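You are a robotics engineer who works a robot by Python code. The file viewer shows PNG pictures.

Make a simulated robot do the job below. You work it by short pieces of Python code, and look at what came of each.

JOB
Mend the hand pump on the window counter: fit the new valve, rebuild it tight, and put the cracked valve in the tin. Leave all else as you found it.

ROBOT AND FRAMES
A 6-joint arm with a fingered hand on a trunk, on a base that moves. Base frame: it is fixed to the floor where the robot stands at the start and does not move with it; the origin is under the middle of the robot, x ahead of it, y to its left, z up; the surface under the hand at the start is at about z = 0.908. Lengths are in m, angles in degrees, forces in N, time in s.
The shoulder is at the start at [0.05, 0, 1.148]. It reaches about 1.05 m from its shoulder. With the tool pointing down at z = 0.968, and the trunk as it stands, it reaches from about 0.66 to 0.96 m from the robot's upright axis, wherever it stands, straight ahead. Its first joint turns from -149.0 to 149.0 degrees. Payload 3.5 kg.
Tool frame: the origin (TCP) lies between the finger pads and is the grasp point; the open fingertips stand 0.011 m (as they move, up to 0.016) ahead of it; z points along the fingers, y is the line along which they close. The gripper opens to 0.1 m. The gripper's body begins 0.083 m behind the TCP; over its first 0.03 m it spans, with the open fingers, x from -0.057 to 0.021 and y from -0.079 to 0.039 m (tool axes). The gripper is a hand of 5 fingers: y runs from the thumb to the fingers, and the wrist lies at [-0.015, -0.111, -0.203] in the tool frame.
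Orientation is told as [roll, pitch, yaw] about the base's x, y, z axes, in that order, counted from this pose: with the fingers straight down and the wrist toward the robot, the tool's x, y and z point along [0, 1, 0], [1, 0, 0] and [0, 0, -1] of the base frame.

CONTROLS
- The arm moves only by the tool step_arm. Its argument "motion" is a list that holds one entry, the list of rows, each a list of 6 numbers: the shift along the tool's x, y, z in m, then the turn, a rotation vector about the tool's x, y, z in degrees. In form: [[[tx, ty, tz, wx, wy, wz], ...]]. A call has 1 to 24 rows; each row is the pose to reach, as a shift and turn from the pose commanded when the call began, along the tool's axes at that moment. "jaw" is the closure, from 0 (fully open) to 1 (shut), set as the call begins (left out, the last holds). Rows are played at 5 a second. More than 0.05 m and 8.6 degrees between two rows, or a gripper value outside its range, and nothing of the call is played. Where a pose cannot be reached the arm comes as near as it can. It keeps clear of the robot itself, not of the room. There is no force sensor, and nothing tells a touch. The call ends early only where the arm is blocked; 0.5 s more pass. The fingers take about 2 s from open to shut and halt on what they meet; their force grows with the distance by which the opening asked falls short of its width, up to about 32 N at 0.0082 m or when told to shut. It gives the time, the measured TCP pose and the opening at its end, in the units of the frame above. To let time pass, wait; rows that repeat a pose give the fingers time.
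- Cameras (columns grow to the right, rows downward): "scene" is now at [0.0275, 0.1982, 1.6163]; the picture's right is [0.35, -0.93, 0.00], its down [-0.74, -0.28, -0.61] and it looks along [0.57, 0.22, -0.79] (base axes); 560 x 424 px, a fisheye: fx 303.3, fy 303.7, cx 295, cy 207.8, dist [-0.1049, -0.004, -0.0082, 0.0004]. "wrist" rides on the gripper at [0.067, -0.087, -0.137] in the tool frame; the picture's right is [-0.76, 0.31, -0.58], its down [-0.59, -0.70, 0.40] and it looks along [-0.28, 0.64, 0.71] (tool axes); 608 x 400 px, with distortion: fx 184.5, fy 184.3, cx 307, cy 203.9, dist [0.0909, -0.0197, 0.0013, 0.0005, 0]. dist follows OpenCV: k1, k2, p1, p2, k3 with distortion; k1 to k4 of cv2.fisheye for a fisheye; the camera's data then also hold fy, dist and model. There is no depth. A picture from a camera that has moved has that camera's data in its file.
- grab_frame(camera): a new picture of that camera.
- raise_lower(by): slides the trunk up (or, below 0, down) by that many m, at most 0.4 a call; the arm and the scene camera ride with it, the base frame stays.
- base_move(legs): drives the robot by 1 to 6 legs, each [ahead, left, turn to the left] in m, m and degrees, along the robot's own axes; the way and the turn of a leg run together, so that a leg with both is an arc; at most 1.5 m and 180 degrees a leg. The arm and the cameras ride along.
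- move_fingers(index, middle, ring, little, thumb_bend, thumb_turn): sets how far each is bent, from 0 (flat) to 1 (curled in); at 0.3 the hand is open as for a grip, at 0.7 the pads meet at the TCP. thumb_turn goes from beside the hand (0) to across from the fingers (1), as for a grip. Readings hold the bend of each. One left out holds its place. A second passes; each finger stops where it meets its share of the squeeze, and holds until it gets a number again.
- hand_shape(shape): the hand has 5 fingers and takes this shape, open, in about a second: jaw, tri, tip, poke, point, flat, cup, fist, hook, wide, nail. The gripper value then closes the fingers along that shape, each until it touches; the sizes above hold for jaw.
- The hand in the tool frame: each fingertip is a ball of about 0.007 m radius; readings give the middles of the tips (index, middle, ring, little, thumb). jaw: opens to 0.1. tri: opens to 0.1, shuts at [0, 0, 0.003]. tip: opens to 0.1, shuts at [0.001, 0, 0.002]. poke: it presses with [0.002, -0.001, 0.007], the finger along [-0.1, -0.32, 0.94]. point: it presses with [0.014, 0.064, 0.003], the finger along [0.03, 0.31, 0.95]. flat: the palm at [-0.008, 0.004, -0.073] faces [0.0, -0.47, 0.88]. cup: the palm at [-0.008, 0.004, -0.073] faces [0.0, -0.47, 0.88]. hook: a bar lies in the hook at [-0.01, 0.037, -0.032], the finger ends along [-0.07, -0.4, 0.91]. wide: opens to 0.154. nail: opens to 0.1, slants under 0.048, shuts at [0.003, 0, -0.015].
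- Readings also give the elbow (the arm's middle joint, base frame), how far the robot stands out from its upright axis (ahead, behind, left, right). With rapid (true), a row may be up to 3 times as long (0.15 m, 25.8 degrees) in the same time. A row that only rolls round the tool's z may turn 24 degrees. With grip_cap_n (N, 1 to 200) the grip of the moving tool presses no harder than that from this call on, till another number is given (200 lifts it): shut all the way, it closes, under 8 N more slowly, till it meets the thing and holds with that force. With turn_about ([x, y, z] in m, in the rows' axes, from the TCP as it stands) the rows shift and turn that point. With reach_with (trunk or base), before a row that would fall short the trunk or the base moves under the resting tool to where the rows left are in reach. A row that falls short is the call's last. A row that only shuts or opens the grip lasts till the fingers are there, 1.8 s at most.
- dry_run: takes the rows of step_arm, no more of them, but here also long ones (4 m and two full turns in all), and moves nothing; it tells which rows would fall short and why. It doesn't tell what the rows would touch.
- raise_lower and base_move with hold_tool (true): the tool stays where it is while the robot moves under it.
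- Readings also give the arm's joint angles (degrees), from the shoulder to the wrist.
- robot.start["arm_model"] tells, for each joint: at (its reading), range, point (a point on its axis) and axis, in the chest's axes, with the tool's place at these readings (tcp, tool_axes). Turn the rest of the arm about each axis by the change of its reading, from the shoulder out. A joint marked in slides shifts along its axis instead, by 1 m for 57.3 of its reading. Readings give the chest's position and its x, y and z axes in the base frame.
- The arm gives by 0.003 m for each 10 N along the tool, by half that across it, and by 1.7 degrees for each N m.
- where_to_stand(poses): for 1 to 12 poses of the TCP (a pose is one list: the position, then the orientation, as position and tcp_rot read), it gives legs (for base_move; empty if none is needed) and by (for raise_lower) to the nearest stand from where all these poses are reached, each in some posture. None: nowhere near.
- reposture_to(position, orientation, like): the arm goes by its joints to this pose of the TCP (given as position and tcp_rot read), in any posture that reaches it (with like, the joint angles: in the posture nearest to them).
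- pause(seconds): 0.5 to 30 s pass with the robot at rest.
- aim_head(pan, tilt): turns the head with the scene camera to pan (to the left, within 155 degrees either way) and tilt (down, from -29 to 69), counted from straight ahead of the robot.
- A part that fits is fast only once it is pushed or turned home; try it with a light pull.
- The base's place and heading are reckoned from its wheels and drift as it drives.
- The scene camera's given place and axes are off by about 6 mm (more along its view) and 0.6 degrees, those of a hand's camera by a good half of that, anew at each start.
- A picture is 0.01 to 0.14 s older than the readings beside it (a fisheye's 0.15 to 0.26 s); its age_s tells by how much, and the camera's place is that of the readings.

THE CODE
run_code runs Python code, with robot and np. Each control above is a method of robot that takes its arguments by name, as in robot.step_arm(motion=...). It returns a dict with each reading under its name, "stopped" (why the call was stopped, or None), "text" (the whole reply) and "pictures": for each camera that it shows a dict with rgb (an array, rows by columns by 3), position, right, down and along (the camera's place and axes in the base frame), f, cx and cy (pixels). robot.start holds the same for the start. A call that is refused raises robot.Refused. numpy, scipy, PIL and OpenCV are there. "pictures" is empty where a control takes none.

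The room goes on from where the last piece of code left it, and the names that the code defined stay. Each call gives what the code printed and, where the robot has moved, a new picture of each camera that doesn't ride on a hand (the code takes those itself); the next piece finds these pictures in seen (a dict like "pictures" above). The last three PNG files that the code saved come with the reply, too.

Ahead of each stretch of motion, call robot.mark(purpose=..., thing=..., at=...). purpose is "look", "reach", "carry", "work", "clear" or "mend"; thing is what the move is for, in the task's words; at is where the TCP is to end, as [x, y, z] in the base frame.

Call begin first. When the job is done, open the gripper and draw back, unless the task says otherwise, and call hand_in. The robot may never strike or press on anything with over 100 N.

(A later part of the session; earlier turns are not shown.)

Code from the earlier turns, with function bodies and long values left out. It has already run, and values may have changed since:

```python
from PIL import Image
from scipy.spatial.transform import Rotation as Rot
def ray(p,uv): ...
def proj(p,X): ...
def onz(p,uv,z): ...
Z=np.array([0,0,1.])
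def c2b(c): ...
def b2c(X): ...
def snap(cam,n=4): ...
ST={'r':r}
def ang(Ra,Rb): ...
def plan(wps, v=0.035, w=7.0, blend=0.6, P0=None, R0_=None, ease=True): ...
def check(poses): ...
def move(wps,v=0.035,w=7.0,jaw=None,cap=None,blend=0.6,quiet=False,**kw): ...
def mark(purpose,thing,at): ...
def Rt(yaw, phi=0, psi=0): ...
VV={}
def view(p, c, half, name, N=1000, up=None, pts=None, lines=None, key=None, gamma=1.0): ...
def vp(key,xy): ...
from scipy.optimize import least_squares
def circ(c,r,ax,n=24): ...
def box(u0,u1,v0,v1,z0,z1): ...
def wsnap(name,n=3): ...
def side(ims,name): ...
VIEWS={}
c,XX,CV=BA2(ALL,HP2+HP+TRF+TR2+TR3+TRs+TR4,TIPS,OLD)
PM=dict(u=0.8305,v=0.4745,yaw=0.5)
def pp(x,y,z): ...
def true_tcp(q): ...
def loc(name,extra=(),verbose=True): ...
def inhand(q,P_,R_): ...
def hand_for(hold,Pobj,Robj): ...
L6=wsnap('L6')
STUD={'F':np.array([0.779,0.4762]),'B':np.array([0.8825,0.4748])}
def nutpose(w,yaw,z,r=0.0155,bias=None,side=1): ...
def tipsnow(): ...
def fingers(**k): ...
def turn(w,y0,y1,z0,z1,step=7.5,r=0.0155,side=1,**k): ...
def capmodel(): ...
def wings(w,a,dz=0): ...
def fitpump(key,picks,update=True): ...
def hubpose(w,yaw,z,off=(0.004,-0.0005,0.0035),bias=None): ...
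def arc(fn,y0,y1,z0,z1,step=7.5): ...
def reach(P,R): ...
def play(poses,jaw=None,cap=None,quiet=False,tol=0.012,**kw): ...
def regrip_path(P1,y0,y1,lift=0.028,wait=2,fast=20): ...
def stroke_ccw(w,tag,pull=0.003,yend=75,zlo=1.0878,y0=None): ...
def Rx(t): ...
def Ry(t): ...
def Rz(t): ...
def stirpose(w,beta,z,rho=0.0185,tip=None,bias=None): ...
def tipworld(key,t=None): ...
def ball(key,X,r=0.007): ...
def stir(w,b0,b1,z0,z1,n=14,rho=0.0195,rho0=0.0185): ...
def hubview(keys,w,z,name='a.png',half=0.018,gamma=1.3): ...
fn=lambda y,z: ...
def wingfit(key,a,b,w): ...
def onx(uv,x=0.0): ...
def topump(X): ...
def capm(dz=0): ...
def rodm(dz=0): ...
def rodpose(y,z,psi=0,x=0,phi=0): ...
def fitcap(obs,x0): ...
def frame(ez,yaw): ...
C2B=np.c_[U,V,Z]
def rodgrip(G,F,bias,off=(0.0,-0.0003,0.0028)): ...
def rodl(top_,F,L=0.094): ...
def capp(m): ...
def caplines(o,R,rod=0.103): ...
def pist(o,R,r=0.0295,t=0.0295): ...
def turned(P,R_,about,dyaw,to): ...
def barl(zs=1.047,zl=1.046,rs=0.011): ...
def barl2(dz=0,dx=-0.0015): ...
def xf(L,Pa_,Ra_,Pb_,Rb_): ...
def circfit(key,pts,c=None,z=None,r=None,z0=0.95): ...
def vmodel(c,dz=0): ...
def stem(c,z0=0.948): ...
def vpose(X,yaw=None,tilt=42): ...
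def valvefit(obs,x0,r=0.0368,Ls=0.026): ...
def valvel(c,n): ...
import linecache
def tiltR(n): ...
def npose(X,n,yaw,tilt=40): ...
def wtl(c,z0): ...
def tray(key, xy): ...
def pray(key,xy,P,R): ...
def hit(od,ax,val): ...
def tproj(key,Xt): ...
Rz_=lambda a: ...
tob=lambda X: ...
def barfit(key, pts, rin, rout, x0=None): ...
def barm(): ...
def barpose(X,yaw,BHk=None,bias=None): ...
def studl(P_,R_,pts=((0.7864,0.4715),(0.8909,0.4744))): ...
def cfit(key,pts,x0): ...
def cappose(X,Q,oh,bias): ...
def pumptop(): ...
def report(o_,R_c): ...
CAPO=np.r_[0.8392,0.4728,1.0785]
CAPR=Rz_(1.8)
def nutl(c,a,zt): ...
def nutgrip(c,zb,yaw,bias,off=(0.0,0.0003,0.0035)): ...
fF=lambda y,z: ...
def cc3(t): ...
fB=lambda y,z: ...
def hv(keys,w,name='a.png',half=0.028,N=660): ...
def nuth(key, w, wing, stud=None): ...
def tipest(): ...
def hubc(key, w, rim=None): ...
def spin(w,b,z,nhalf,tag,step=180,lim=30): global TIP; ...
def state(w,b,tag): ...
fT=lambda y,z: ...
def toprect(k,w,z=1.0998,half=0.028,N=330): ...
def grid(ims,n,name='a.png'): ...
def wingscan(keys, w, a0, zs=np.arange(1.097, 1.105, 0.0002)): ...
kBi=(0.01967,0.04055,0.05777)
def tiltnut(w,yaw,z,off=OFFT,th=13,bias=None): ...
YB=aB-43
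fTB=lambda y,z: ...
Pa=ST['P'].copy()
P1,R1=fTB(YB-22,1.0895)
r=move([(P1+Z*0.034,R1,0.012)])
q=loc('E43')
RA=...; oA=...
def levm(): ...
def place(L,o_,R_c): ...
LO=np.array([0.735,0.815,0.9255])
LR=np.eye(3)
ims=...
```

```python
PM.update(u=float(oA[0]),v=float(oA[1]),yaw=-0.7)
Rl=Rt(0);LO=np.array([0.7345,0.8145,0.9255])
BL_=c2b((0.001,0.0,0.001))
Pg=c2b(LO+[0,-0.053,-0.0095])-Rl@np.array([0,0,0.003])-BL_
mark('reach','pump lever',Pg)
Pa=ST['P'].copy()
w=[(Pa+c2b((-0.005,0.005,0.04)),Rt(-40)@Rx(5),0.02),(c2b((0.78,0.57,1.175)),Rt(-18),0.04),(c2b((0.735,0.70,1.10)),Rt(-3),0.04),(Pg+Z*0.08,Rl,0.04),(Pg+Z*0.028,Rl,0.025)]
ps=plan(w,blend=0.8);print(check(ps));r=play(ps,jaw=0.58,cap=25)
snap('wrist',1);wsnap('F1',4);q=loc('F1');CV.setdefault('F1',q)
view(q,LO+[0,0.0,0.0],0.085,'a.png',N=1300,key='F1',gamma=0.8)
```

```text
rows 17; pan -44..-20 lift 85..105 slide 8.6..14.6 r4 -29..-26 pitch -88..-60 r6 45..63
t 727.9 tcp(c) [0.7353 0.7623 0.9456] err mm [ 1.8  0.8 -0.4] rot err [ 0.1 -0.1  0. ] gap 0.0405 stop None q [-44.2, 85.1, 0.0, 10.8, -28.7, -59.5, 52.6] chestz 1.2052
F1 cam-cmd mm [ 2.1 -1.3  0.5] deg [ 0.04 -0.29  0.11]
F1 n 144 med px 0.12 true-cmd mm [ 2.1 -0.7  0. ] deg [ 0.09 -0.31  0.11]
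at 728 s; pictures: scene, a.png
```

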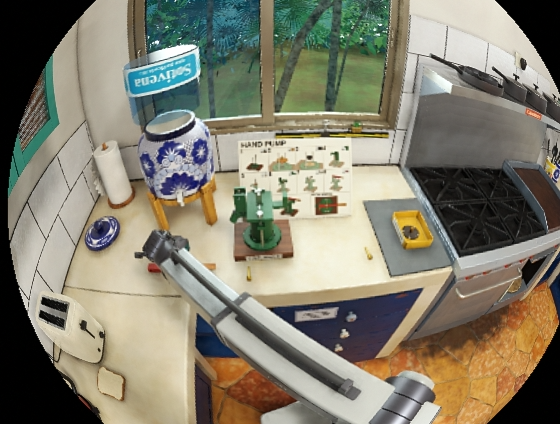

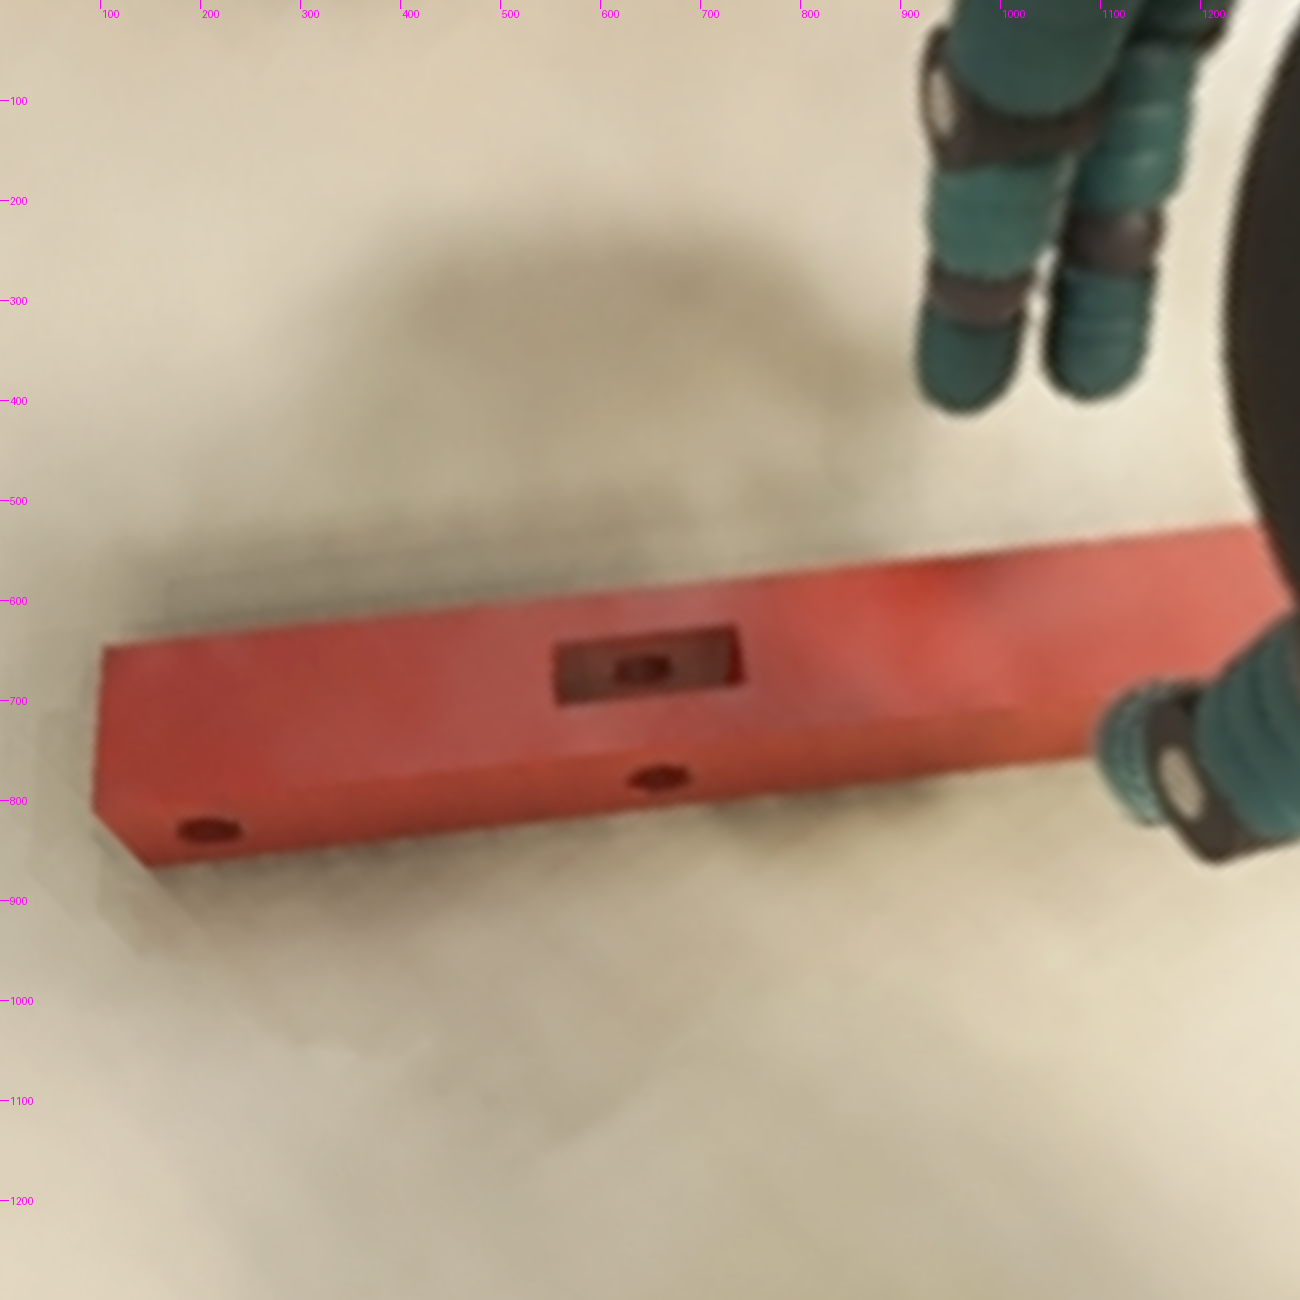

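```python
px=dict(LB=(103,648),LF=(92,810),LFb=(146,868),hp=(210,830),hr=(659,777),sLB=(552,644),sRB=(739,625),sLF=(556,706),sRF=(747,685))
for n in ('LB','LF','sLB','sRB','sLF','sRF'): print(n,b2c(onz(*vp('F1',px[n]),0.9255)))
print('LFb',b2c(onz(*vp('F1',px['LFb']),0.9035)))
for xy in ((700,581),(1250,523)): print('back edge',b2c(onz(*vp('F1',xy),0.9255)))
for xy in ((700,802),(1080,757)): print('front bottom edge',b2c(onz(*vp('F1',xy),0.9035)))
for n in ('hp','hr'): print(n,b2c(onz(*vp('F1',px[n]),0.9145)))
for xy in ((176,832),(244,828),(626,779),(692,775)): print(b2c(onz(*vp('F1',xy),0.9145)))
print(b2c(CV['F1']['position']))
```

```text
LB [0.7435 0.8855 0.9255]
LF [0.7207 0.8854 0.9255]
sLB [0.737  0.8271 0.9255]
sRB [0.7368 0.8024 0.9255]
sLF [0.7279 0.8274 0.9255]
sRF [0.7279 0.8027 0.9255]
LFb [0.721  0.8858 0.9035]
back edge [0.7441 0.8065 0.9255]
back edge [0.7442 0.7301 0.9255]
front bottom edge [0.7213 0.809  0.9035]
front bottom edge [0.7216 0.7541 0.9035]
hp [0.7209 0.8741 0.9145]
hr [0.7212 0.8149 0.9145]
[0.7211 0.8785 0.9145]
[0.7206 0.8697 0.9145]
[0.7214 0.8193 0.9145]
[0.7209 0.8105 0.9145]
[0.6499 0.8249 1.0831]
at 728 s; pictures: none, as the robot has not moved
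```

```python
LEV=dict(LB=(0.0114,0.0706,0),LF=(-0.0114,0.0706,0),LFb=(-0.0114,0.0707,-0.022),hp=(-0.0114,0.0592,-0.011),hr=(-0.0114,0,-0.011),sLB=(0.0045,0.0123,0),sRB=(0.0045,-0.0123,0),sLF=(-0.0045,0.0123,0),sRF=(-0.0045,-0.0123,0))
def levm(): return box(-0.0114,0.0114,-0.098,0.0706,-0.022,0)+box(-0.0045,0.0045,-0.0123,0.0123,-0.0001,0)[:1]+[circ((-0.0114,y,-0.011),0.0044,(1,0,0)) for y in (0,0.0592)]
LO=np.array([0.7324,0.8149,0.9255]);Rl=Rt(0.25)
Pg=c2b(LO+[0.0002,-0.053,-0.0095])-Rl@np.array([0,0,0.003])-c2b((0.0015,-0.0005,0.0003))
move([(Pg+Z*0.008,Rl,0.011),(Pg,Rl,0.007)],quiet=True)
r=play([(Pg,Rl)]*2,jaw=1.0,cap=25,quiet=True);print(r['fingertips'])
mark('carry','pump lever, into the fork',c2b(pp(0,-0.053,1.128)))
r=play([(Pg+Z*d,Rl) for d in (0.001,0.004,0.010,0.018,0.026,0.030)]);print(r['fingertips'])
snap('wrist',1);wsnap('F2',4);q=loc('F2');CV.setdefault('F2',q)
view(q,LO+[0,-0.005,0.028],0.09,'a.png',N=1300,key='F2',gamma=0.8)
```

```text
[[0.0091, 0.0159, 0.0039], [-0.0067, 0.016, 0.0031], [-0.0226, -0.0193, -0.0479], [-0.0309, -0.0179, -0.058], [-0.0002, -0.0161, 0.0035]]
t 732.5 tcp(c) [0.7323 0.764  0.9489] err mm [1.2 1.6 0.2] rot err [ 0.1 -0.1 -0.2] gap 0.0148 stop None q [-44.4, 85.4, 0.0, 10.8, -28.7, -59.9, 52.7] chestz 1.2052
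[[0.0091, 0.0159, 0.0039], [-0.0067, 0.016, 0.0031], [-0.0229, -0.0194, -0.054], [-0.0325, -0.0165, -0.0619], [-0.0001, -0.0171, 0.002]]
F2 cam-cmd mm [ 2.8  1.8 -0. ] deg [ 0.04 -0.34 -0.15]
F2 n 142 med px 0.12 true-cmd mm [2.4 0.6 0.7] deg [ 0.07 -0.33 -0.2 ]
at 733 s; pictures: scene, a.png
```

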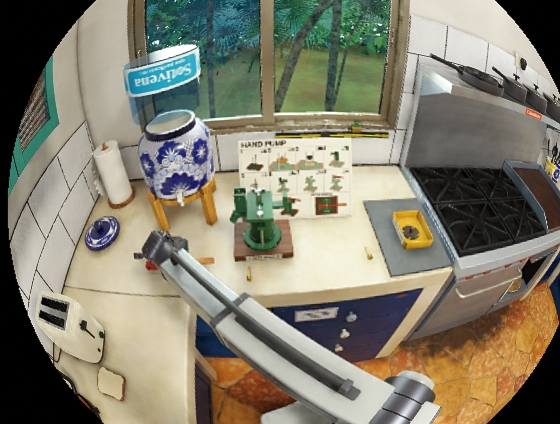

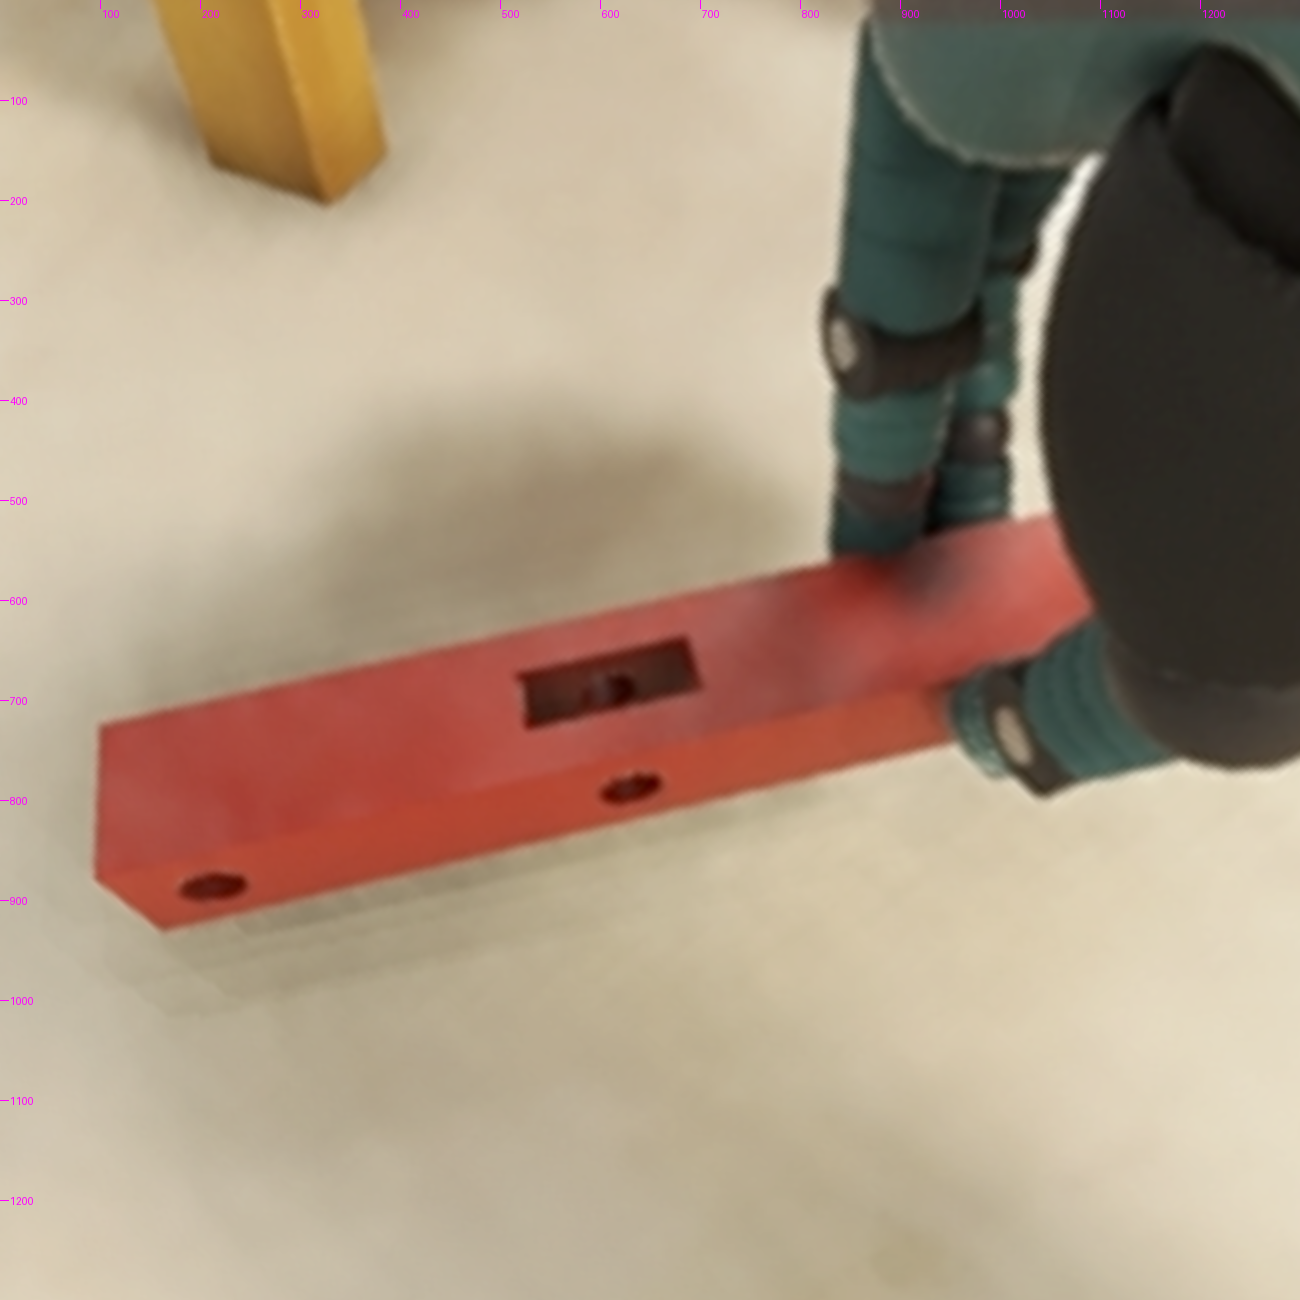

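```python
def levfit(key,px,x0,edges=(),img=None):
    p=VV[key][0];oc=b2c(np.array(p['position']))
    def pose(x): return x[:3],Rot.from_rotvec(np.radians(x[3:])).as_matrix()
    def f(x):
        o_,R_c=pose(x);e=[proj(p,c2b(o_+R_c@np.array(LEV[n])))-vp(key,xy)[1] for n,xy in px.items()]
        for (ex,ez),xy in edges:
            A=o_+R_c@np.array([ex,0,ez]);n_=np.cross(A-oc,R_c[:,1]);n_/=np.linalg.norm(n_);d=b2c(ray(p,vp(key,xy)[1]));e.append([n_@d/np.linalg.norm(d)*200])
        return np.concatenate(e)
    s=least_squares(f,x0,x_scale=[.001]*3+[.5]*3);o_,R_c=pose(s.x);C=np.linalg.inv(s.jac.T@s.jac)*0.25**2
    print('o',o_,'pump',topump(o_),'rpy',np.round(Rot.from_matrix(R_c).as_euler('xyz',degrees=True),2),'rms',round(np.sqrt(np.mean(s.fun**2)),2),'sd',np.round(np.sqrt(np.diag(C))*[1e3,1e3,1e3,1,1,1],2))
    P_,R_=true_tcp(CV[img or key]);return o_,R_c,(R_.T@(c2b(o_)-P_),R_.T@C2B@R_c)
oL,RL,HL=levfit('F2',dict(LB=(100,725),LF=(94,878),LFb=(162,932),hp=(214,886),hr=(631,787),sLB=(516,673),sRB=(688,636),sLF=(526,731),sRF=(705,688)),[0.732,0.815,0.955,0,0,0],edges=[((0.0114,0),(500,635)),((0.0114,0),(1040,515)),((-0.0114,-0.022),(550,839)),((-0.0114,-0.022),(940,746))])
print(HL[0])
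```

```text
o [0.7302 0.8162 0.9508] pump [-0.1118  0.3434  0.9508] rpy [-3.29 -0.35  1.5 ] rms 0.21 sd [0.26 0.09 0.43 0.35 0.42 0.21]
[ 0.0532 -0.0033 -0.0014]
at 733 s; pictures: none, as the robot has not moved
```

```python
def levpose(X,rpy,H_=None,bias=None):
    H_=HL if H_ is None else H_
    R_=C2B@Rot.from_euler('xyz',rpy,degrees=True).as_matrix()@H_[1].T
    return c2b(X)-R_@H_[0]-(BLV if bias is None else bias),R_
BLV=c2b((0.0015,0.0,0.0006))
PY=PM['yaw']
w=[levpose((0.732,0.79,1.03),(-1.5,0,1))+(0.028,),levpose((0.735,0.66,1.165),(0.5,0,0))+(0.036,),levpose((0.76,0.50,1.185),(0.5,0,PY))+(0.036,),levpose(pp(-0.005,0,1.18),(0.5,0,PY))+(0.024,),levpose(pp(0,0,1.167),(0.5,0,PY))+(0.008,)]
ps=plan(w,blend=0.9);print(check(ps));r=play(ps);print(r['fingertips'])
snap('wrist',1);wsnap('F3',4);q=loc('F3')
view(q,pp(0,0.005,1.14),0.085,'a.png',N=1300,key='F3',gamma=0.8)
```

```text
rows 20; pan -44..-11 lift 86..108 slide 4.4..10.5 r4 -28..-5 pitch -72..-60 r6 14..52
t 737.4 tcp(c) [0.8377 0.4191 1.1607] err mm [ 0.2  0.7 -0.8] rot err [-0.1  0.2  0.2] gap 0.0131 stop None q [-11.0, 104.8, 0.0, 7.9, -4.7, -68.3, 13.9] chestz 1.2056
[[0.0087, 0.0147, 0.0036], [-0.0088, 0.0145, 0.0037], [-0.0232, -0.0187, -0.0549], [-0.0324, -0.0171, -0.063], [-0.0001, -0.018, 0.0034]]
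F3 cam-cmd mm [ 0.7 -0.2  0.1] deg [-0.14  0.13  0.18]
F3 n 199 med px 0.11 true-cmd mm [ 1.  -0.4  0.7] deg [-0.2   0.1   0.18]
at 737 s; pictures: scene, a.png
```

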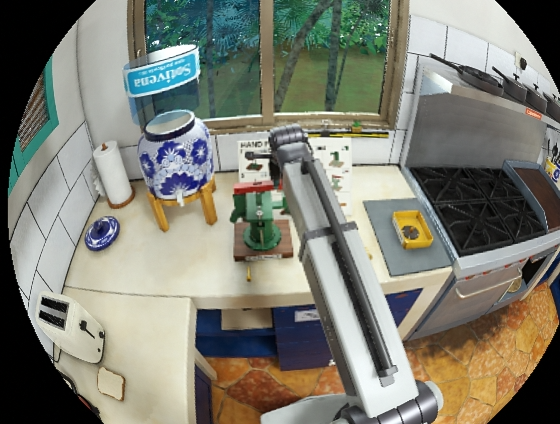

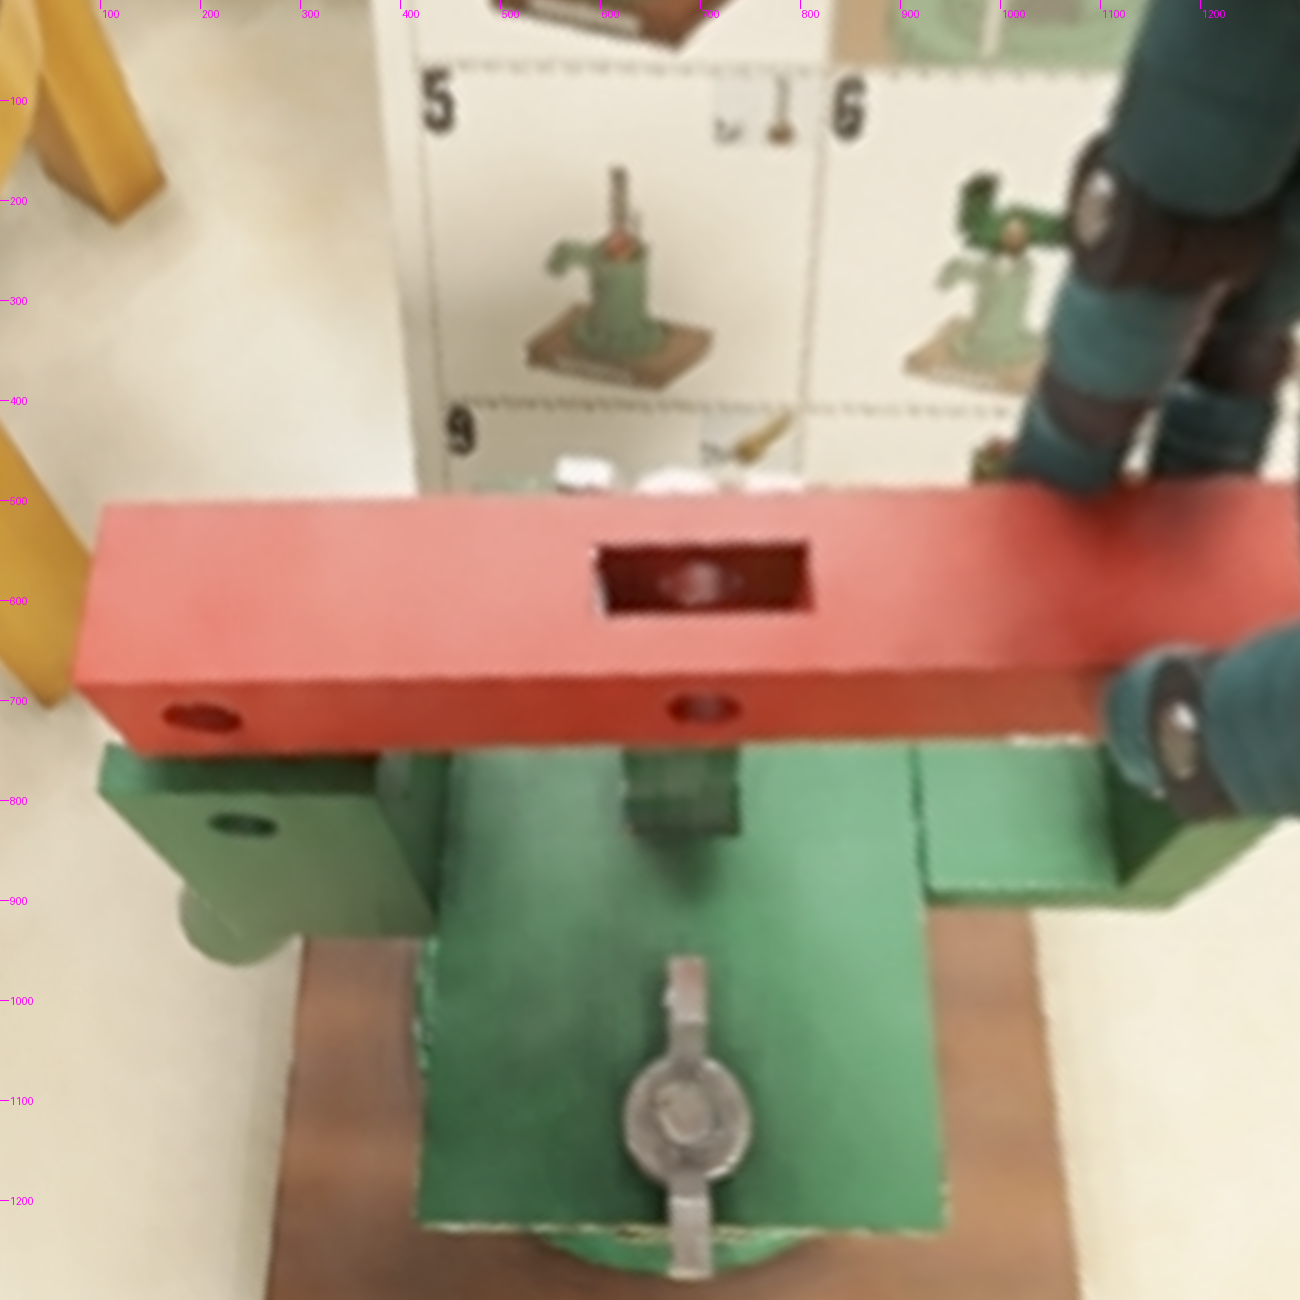

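```python
oL,RL,HL=levfit('F3',dict(LB=(104,505),LF=(74,684),LFb=(135,757),hp=(203,717),hr=(704,709),sLB=(596,547),sRB=(808,541),sLF=(602,616),sRF=(816,610)),[*pp(0,0,1.167),0,0,0],edges=[((0.0114,0),(500,495)),((0.0114,0),(950,487)),((0.0114,0),(1250,481)),((-0.0114,-0.022),(550,749)),((-0.0114,-0.022),(950,741)),((-0.0114,0),(550,675)),((-0.0114,0),(1050,665))])
oC,RC=fitcap([('F3',n,xy) for n,xy in [('FL',(416,1222)),('FR',(946,1229)),('kFo',(98,793)),('kFi',(376,793)),((-0.0197,0.0405,-0.0107),(437,938))]],[*oA,0,0,PY])
def hitc(key,xy,ax,val,o_,R_c):
    p,uv=vp(key,xy);oc=R_c.T@(b2c(np.array(p['position']))-o_);d=R_c.T@b2c(ray(p,uv));return oc+d*(val-oc[ax])/d[ax]
print('fork hole F3',hitc('F3',(242,825),0,-0.01967,oA,RA),'rod foot',hitc('F3',(629,835),2,0,oA,RA),hitc('F3',(741,835),2,0,oA,RA))
o30,R30=fitcap([('E30c',n,xy) for n,xy in [('BR',(164,575)),('BL',(222,1060)),('FL',(1124,772)),('kFo',(1108,1037)),('kBo',(641,1209)),('kFi',(925,669)),(kBi,(523,791)),('pBi',(396,202)),('pFi',(560,165))]],[0.84,0.473,1.078,0,0,2])
for xy in ((596,769),(727,1177),(859,689),(1033,1067)): print('cheek inner',hitc('E30c',xy,2,0.05777,o30,R30))
for xy in ((552,388),(610,374),(668,487),(606,505)): print('rod top',hitc('E30c',xy,2,0.054,o30,R30))
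view(CV['D10'],CAPO+[0,0.058,0.04],0.04,'a.png',N=900,key='D10f',gamma=0.7)
view(CV['E43'],oA+[0,0.03,0.045],0.05,'b.png',N=900,key='E43f',gamma=0.8)
```

```text
o [0.835  0.47   1.1638] pump [-0.0027 -0.0014  1.1638] rpy [-0.03 -0.38  1.29] rms 0.31 sd [0.23 0.09 0.42 0.36 0.37 0.2 ]
o [0.838  0.4714 1.0781] pump [0.0003 0.     1.0781] rpy [ 1.1  0.3 -0.4] res [-0.2, 0.1, -0.1, -0.4, -0.0, -0.4, 0.0, 0.3, 0.4, 0.3]
fork hole F3 [-0.0197  0.0595  0.0476] rod foot [-0.0041  0.0085  0.    ] [-0.0038 -0.0104  0.    ]
o [0.8398 0.4739 1.0795] pump [0.002  0.0026 1.0795] rpy [0.5 0.2 0.5] res [-0.4, 0.2, -0.0, 0.3, -0.0, 0.2, -0.1, 0.5, 0.4, -0.3, -0.6, -0.0, 0.1, -0.3, 0.6, -0.2, -0.0, -0.3]
cheek inner [0.0128 0.0407 0.0578]
cheek inner [0.0129 0.076  0.0578]
cheek inner [-0.0132  0.0404  0.0578]
cheek inner [-0.0129  0.076   0.0578]
rod top [ 0.0036 -0.009   0.054 ]
rod top [-0.0034 -0.009   0.054 ]
rod top [-0.0046  0.0091  0.054 ]
rod top [0.0026 0.0093 0.054 ]
at 737 s; pictures: a.png, b.png
```

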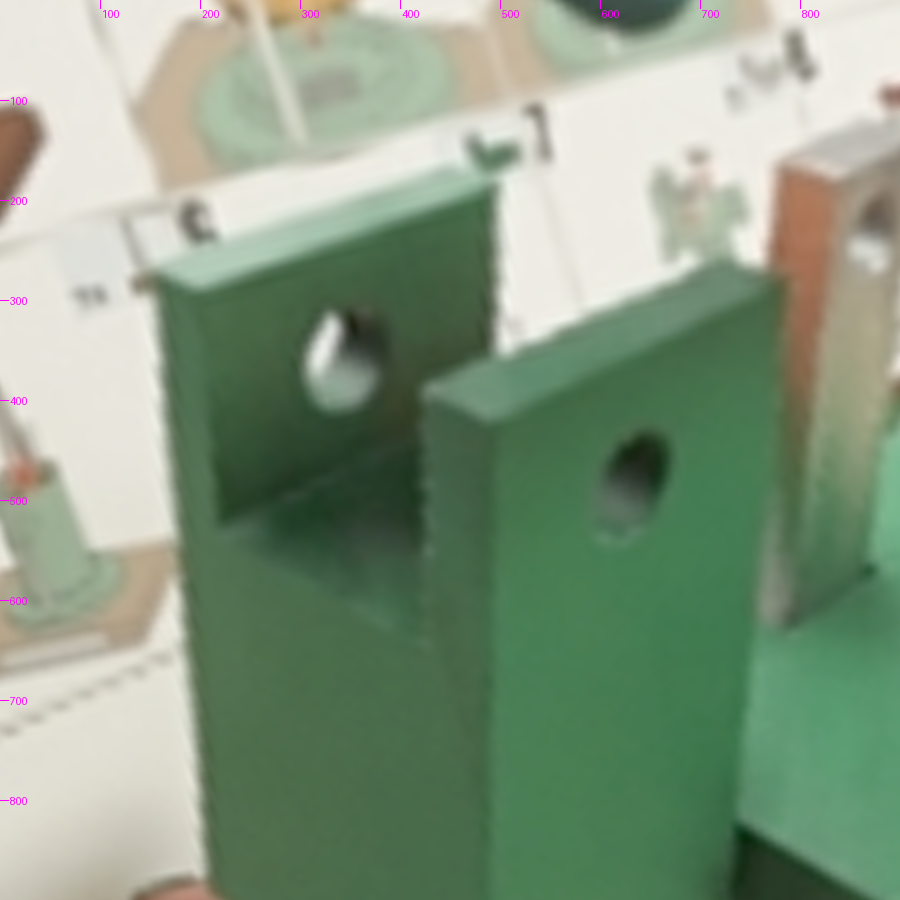

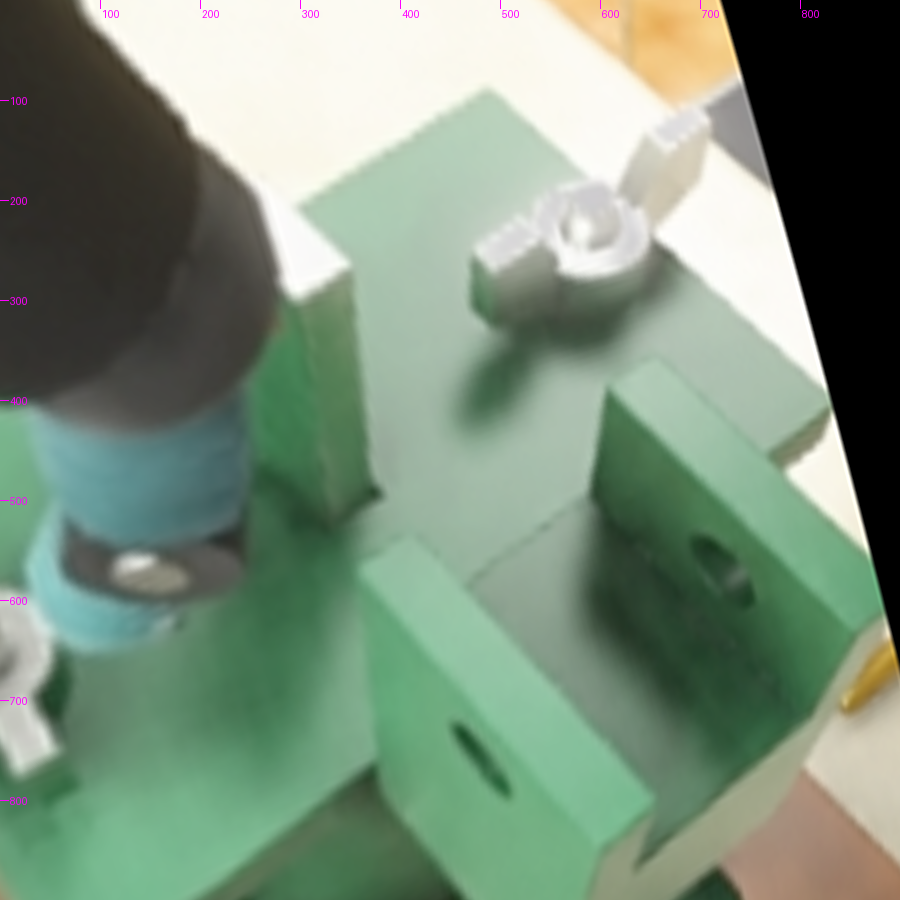

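```python
print('lever centre at pinch (tool)',HL[0]+HL[1]@np.array([0,-0.053,-0.011]),VIEWS['F3']['tips'][[0,1,4]].tolist())
oD,RD=CAPO,CAPR
print('floor',hitc('D10f',(220,525),1,0.076,oD,RD),hitc('D10f',(428,640),1,0.076,oD,RD),'holes',hitc('D10f',(346,361),0,0.0129,oD,RD),hitc('D10f',(633,485),0,-0.0197,oD,RD))
print('hole edges',[hitc('D10f',xy,0,0.0129,oD,RD) for xy in ((305,365),(388,355),(350,308),(342,412))])
print('E43 hole',hitc('E43f',(722,571),0,-0.0129,oA,RA),'floor',hitc('E43f',(590,497),1,0.0405,oA,RA))
for z in (0.054,0.055,0.056): print(z,'rod top',hitc('E43f',(351,265),2,z,oA,RA),hitc('E43f',(298,303),2,z,oA,RA))
print('rod foot',hitc('E43f',(372,495),2,0,oA,RA),hitc('E43f',(330,522),2,0,oA,RA))
view(CV['F1'],np.r_[oA[:2],1.12],0.07,'a.png',N=800,key='F1p',gamma=0.8,lines=caplines(oA,RA,0.055))
view(CV['E35'],np.array([0.8398,0.4739,1.125]),0.025,'b.png',N=700,key='E35r',gamma=0.8)
```

```text
lever centre at pinch (tool) [-0.0016 -0.0022  0.0092] [[0.0087, 0.0147, 0.0036], [-0.0088, 0.0145, 0.0037], [-0.0001, -0.018, 0.0034]]
floor [0.0122 0.076  0.0354] [-0.0139  0.076   0.0362] holes [0.0129 0.0602 0.0457] [-0.0197  0.0589  0.0456]
hole edges [array([0.0129, 0.065 , 0.047 ]), array([0.0129, 0.0551, 0.0446]), array([0.0129, 0.0596, 0.0508]), array([0.0129, 0.0609, 0.0408])]
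E43 hole [-0.0129  0.0602  0.0458] floor [-0.013   0.0405  0.0339]
0.054 rod top [-0.0037  0.0086  0.054 ] [0.004 0.009 0.054]
0.055 rod top [-0.0033  0.0092  0.055 ] [0.0044 0.0096 0.055 ]
0.056 rod top [-0.0029  0.0098  0.056 ] [0.0047 0.0102 0.056 ]
rod foot [-0.0036  0.0087  0.    ] [0.0037 0.0083 0.    ]
at 737 s; pictures: a.png, b.png
```

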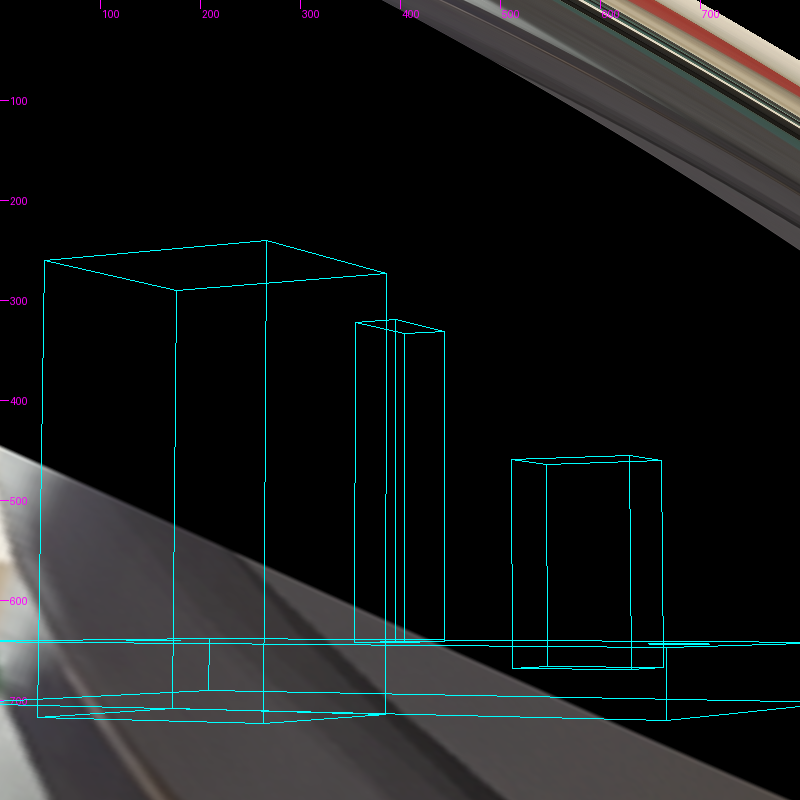

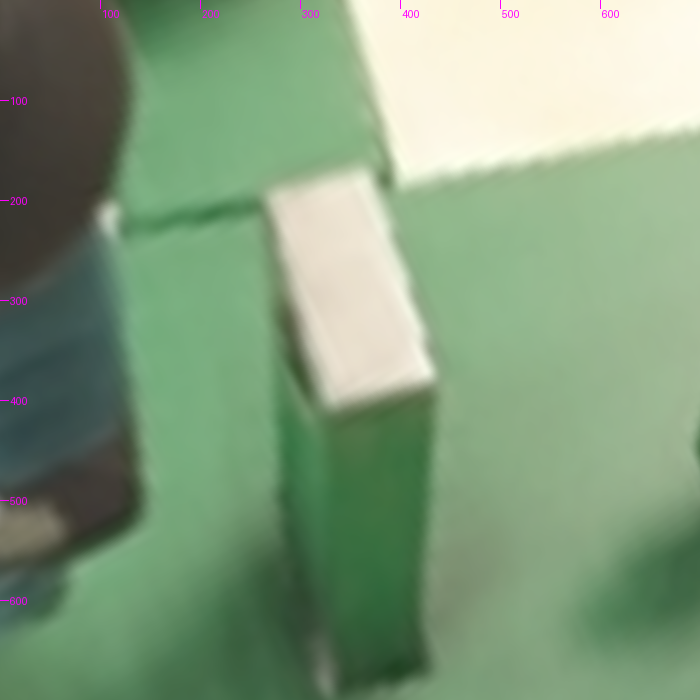

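```python
import inspect, linecache
ks=sorted([k for k in linecache.cache if k.startswith('code')], key=lambda s:int(s[4:]) if s[4:].isdigit() else -1)
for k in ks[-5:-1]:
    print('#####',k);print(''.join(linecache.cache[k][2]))
q=wsnap('G0',4);q=loc('G0')
view(q,pp(0,0.005,1.14),0.085,'a.png',N=1300,key='G0')
s=snap('scene',3);Image.fromarray(s['rgb']).resize((1120,848),Image.BICUBIC).save('b.png')
```

```text
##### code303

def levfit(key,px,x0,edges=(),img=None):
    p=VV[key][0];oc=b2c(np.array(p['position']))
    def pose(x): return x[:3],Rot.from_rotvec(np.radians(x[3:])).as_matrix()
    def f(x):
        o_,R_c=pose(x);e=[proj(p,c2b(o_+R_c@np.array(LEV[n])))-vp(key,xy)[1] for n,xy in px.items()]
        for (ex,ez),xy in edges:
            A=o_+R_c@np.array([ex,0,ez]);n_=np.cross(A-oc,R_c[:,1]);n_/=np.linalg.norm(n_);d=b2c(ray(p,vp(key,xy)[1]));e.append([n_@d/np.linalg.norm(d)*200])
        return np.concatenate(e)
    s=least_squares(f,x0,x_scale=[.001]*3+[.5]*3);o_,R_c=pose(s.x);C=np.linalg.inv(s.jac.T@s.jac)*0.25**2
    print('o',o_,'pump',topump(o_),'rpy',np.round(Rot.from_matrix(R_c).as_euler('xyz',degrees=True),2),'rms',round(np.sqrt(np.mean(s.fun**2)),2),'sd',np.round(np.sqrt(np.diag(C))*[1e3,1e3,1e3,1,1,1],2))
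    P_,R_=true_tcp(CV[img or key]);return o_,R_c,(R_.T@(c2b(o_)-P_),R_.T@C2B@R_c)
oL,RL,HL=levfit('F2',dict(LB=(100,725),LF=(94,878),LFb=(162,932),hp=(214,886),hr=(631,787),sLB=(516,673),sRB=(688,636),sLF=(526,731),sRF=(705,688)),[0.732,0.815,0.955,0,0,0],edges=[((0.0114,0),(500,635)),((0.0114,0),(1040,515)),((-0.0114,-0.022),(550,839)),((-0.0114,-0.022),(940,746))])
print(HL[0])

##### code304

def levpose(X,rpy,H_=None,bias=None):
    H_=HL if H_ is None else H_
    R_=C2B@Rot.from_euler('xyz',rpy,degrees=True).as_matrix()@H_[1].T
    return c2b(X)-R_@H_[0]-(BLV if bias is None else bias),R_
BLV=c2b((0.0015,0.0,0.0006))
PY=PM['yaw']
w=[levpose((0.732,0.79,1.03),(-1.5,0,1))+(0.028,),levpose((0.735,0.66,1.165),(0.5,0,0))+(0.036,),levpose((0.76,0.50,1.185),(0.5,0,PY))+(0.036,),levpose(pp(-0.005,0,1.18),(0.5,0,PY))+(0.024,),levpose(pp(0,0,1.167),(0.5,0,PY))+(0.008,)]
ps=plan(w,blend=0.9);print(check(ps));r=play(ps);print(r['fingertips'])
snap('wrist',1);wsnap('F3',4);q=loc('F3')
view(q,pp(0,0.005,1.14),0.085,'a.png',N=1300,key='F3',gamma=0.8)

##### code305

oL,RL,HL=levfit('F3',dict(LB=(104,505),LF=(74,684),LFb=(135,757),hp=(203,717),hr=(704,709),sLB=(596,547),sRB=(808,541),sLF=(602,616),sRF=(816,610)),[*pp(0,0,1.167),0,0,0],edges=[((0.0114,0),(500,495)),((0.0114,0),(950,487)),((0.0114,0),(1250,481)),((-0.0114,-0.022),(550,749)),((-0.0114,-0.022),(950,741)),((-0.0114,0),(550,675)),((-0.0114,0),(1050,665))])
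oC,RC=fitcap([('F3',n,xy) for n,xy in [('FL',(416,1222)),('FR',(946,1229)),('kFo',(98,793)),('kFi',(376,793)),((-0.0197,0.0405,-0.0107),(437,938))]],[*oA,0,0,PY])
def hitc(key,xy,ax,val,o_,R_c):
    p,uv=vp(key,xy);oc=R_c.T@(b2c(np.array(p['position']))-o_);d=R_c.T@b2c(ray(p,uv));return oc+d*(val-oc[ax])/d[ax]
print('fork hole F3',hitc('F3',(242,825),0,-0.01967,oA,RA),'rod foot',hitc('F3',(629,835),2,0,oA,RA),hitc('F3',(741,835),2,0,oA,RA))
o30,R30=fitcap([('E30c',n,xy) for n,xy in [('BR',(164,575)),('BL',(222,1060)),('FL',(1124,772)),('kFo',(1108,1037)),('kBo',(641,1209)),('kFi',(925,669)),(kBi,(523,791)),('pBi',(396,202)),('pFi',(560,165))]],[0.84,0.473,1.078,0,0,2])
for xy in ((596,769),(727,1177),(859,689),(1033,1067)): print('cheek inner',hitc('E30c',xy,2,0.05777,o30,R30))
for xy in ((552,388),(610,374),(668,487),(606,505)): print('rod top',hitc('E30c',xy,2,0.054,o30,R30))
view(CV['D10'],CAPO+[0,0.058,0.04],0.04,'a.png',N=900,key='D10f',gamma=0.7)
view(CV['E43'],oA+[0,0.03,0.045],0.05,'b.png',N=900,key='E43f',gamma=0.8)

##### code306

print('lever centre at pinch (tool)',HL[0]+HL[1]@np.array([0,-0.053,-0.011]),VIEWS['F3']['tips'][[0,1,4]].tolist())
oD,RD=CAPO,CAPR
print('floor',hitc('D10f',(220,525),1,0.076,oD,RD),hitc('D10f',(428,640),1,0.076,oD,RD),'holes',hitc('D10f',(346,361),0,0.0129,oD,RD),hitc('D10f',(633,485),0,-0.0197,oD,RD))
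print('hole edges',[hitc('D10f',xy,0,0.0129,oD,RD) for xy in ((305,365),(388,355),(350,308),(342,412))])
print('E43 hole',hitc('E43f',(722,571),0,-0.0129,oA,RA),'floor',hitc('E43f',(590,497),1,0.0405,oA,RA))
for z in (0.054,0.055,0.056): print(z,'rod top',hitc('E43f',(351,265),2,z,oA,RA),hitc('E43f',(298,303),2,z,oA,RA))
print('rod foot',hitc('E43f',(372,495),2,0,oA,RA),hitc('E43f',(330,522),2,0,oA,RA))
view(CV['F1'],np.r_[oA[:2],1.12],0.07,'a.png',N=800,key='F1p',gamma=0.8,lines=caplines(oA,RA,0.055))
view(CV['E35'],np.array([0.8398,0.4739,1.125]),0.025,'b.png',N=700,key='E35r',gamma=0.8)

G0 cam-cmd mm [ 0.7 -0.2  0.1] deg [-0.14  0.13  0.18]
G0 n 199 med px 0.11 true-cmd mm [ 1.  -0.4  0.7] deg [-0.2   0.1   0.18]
at 737 s; pictures: a.png, b.png
```

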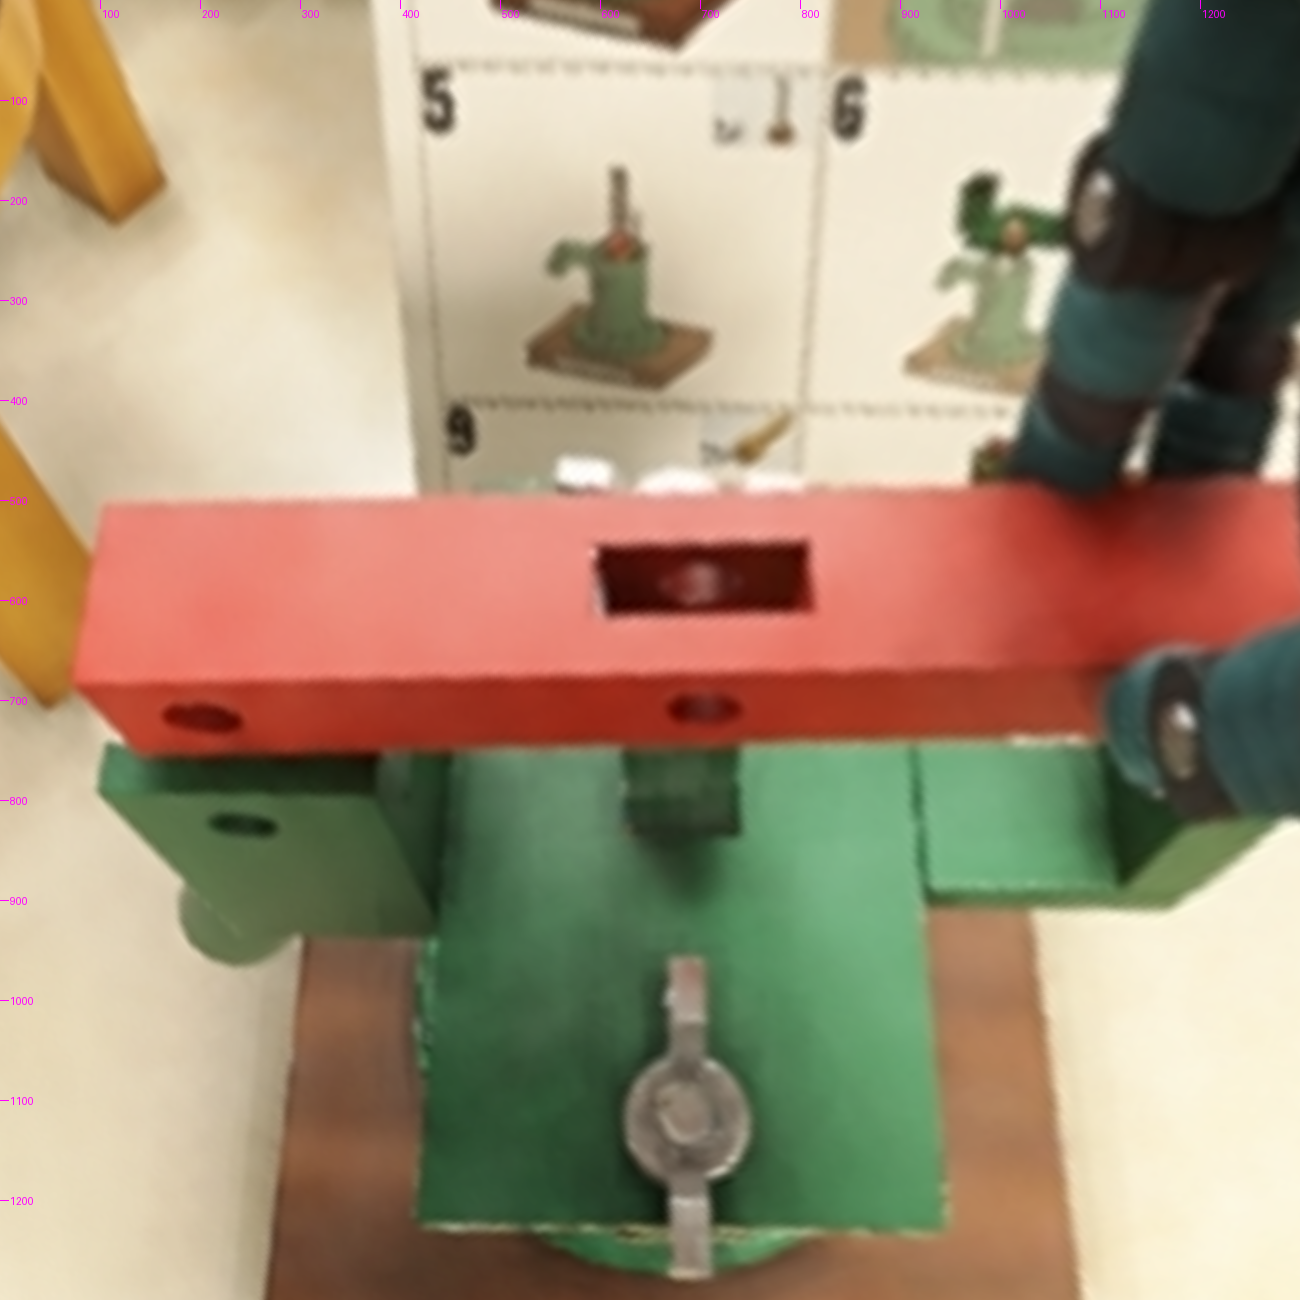

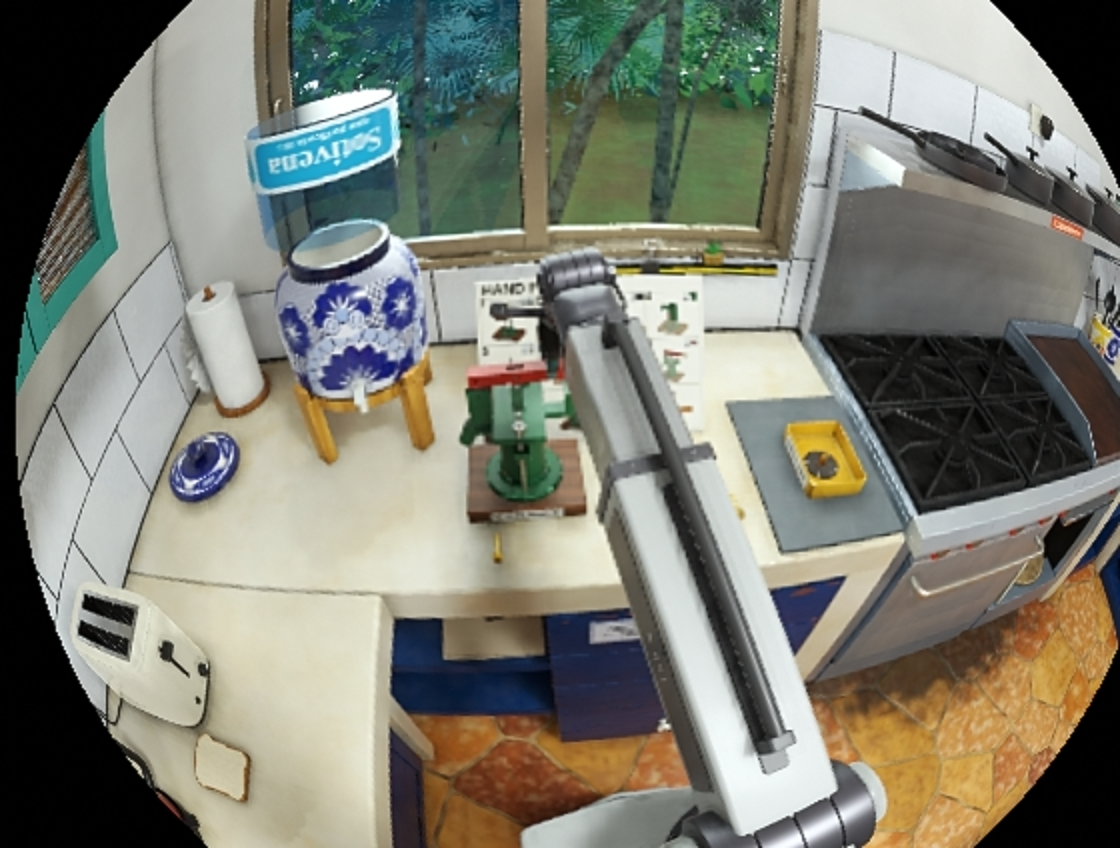

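```python
BLV=c2b((0.0010,-0.0004,0.0007))
P1,R1=levpose(pp(0,0,1.1605),(0.0,0,PY))
print(b2c(P1-ST['P'])*1000, ang(R1,ST['R']))
Pend,_=levpose(pp(0,0,1.135),(0,0,PY))
mark('carry','lever',Pend)
r=move([(P1,R1,0.003)],w=1.5,blend=0.4)
print(r['fingertips'])
snap('wrist',1);wsnap('G1',4);q=loc('G1')
view(q,pp(0,0.005,1.14),0.085,'a.png',N=1300,key='G1',gamma=0.8)
```

```text
[ 0.865   1.31   -3.4047] 1.8800646756872252
t 738.3 tcp(c) [0.8376 0.4197 1.1585] err mm [-0.8  0.1  0.5] rot err [-0.   0.2 -0. ] gap 0.0131 stop None q [-11.5, 104.6, 0.0, 8.0, -6.2, -68.8, 16.3] chestz 1.2055
[[0.0087, 0.0147, 0.0036], [-0.0088, 0.0145, 0.0037], [-0.0232, -0.0187, -0.0549], [-0.0324, -0.0171, -0.063], [-0.0001, -0.018, 0.0034]]
G1 cam-cmd mm [ 1.3 -0.2  1.6] deg [-0.08  0.08  0.11]
G1 n 203 med px 0.12 true-cmd mm [ 0.9 -0.3  1.4] deg [-0.11  0.11  0.11]
at 738 s; pictures: scene, a.png
```

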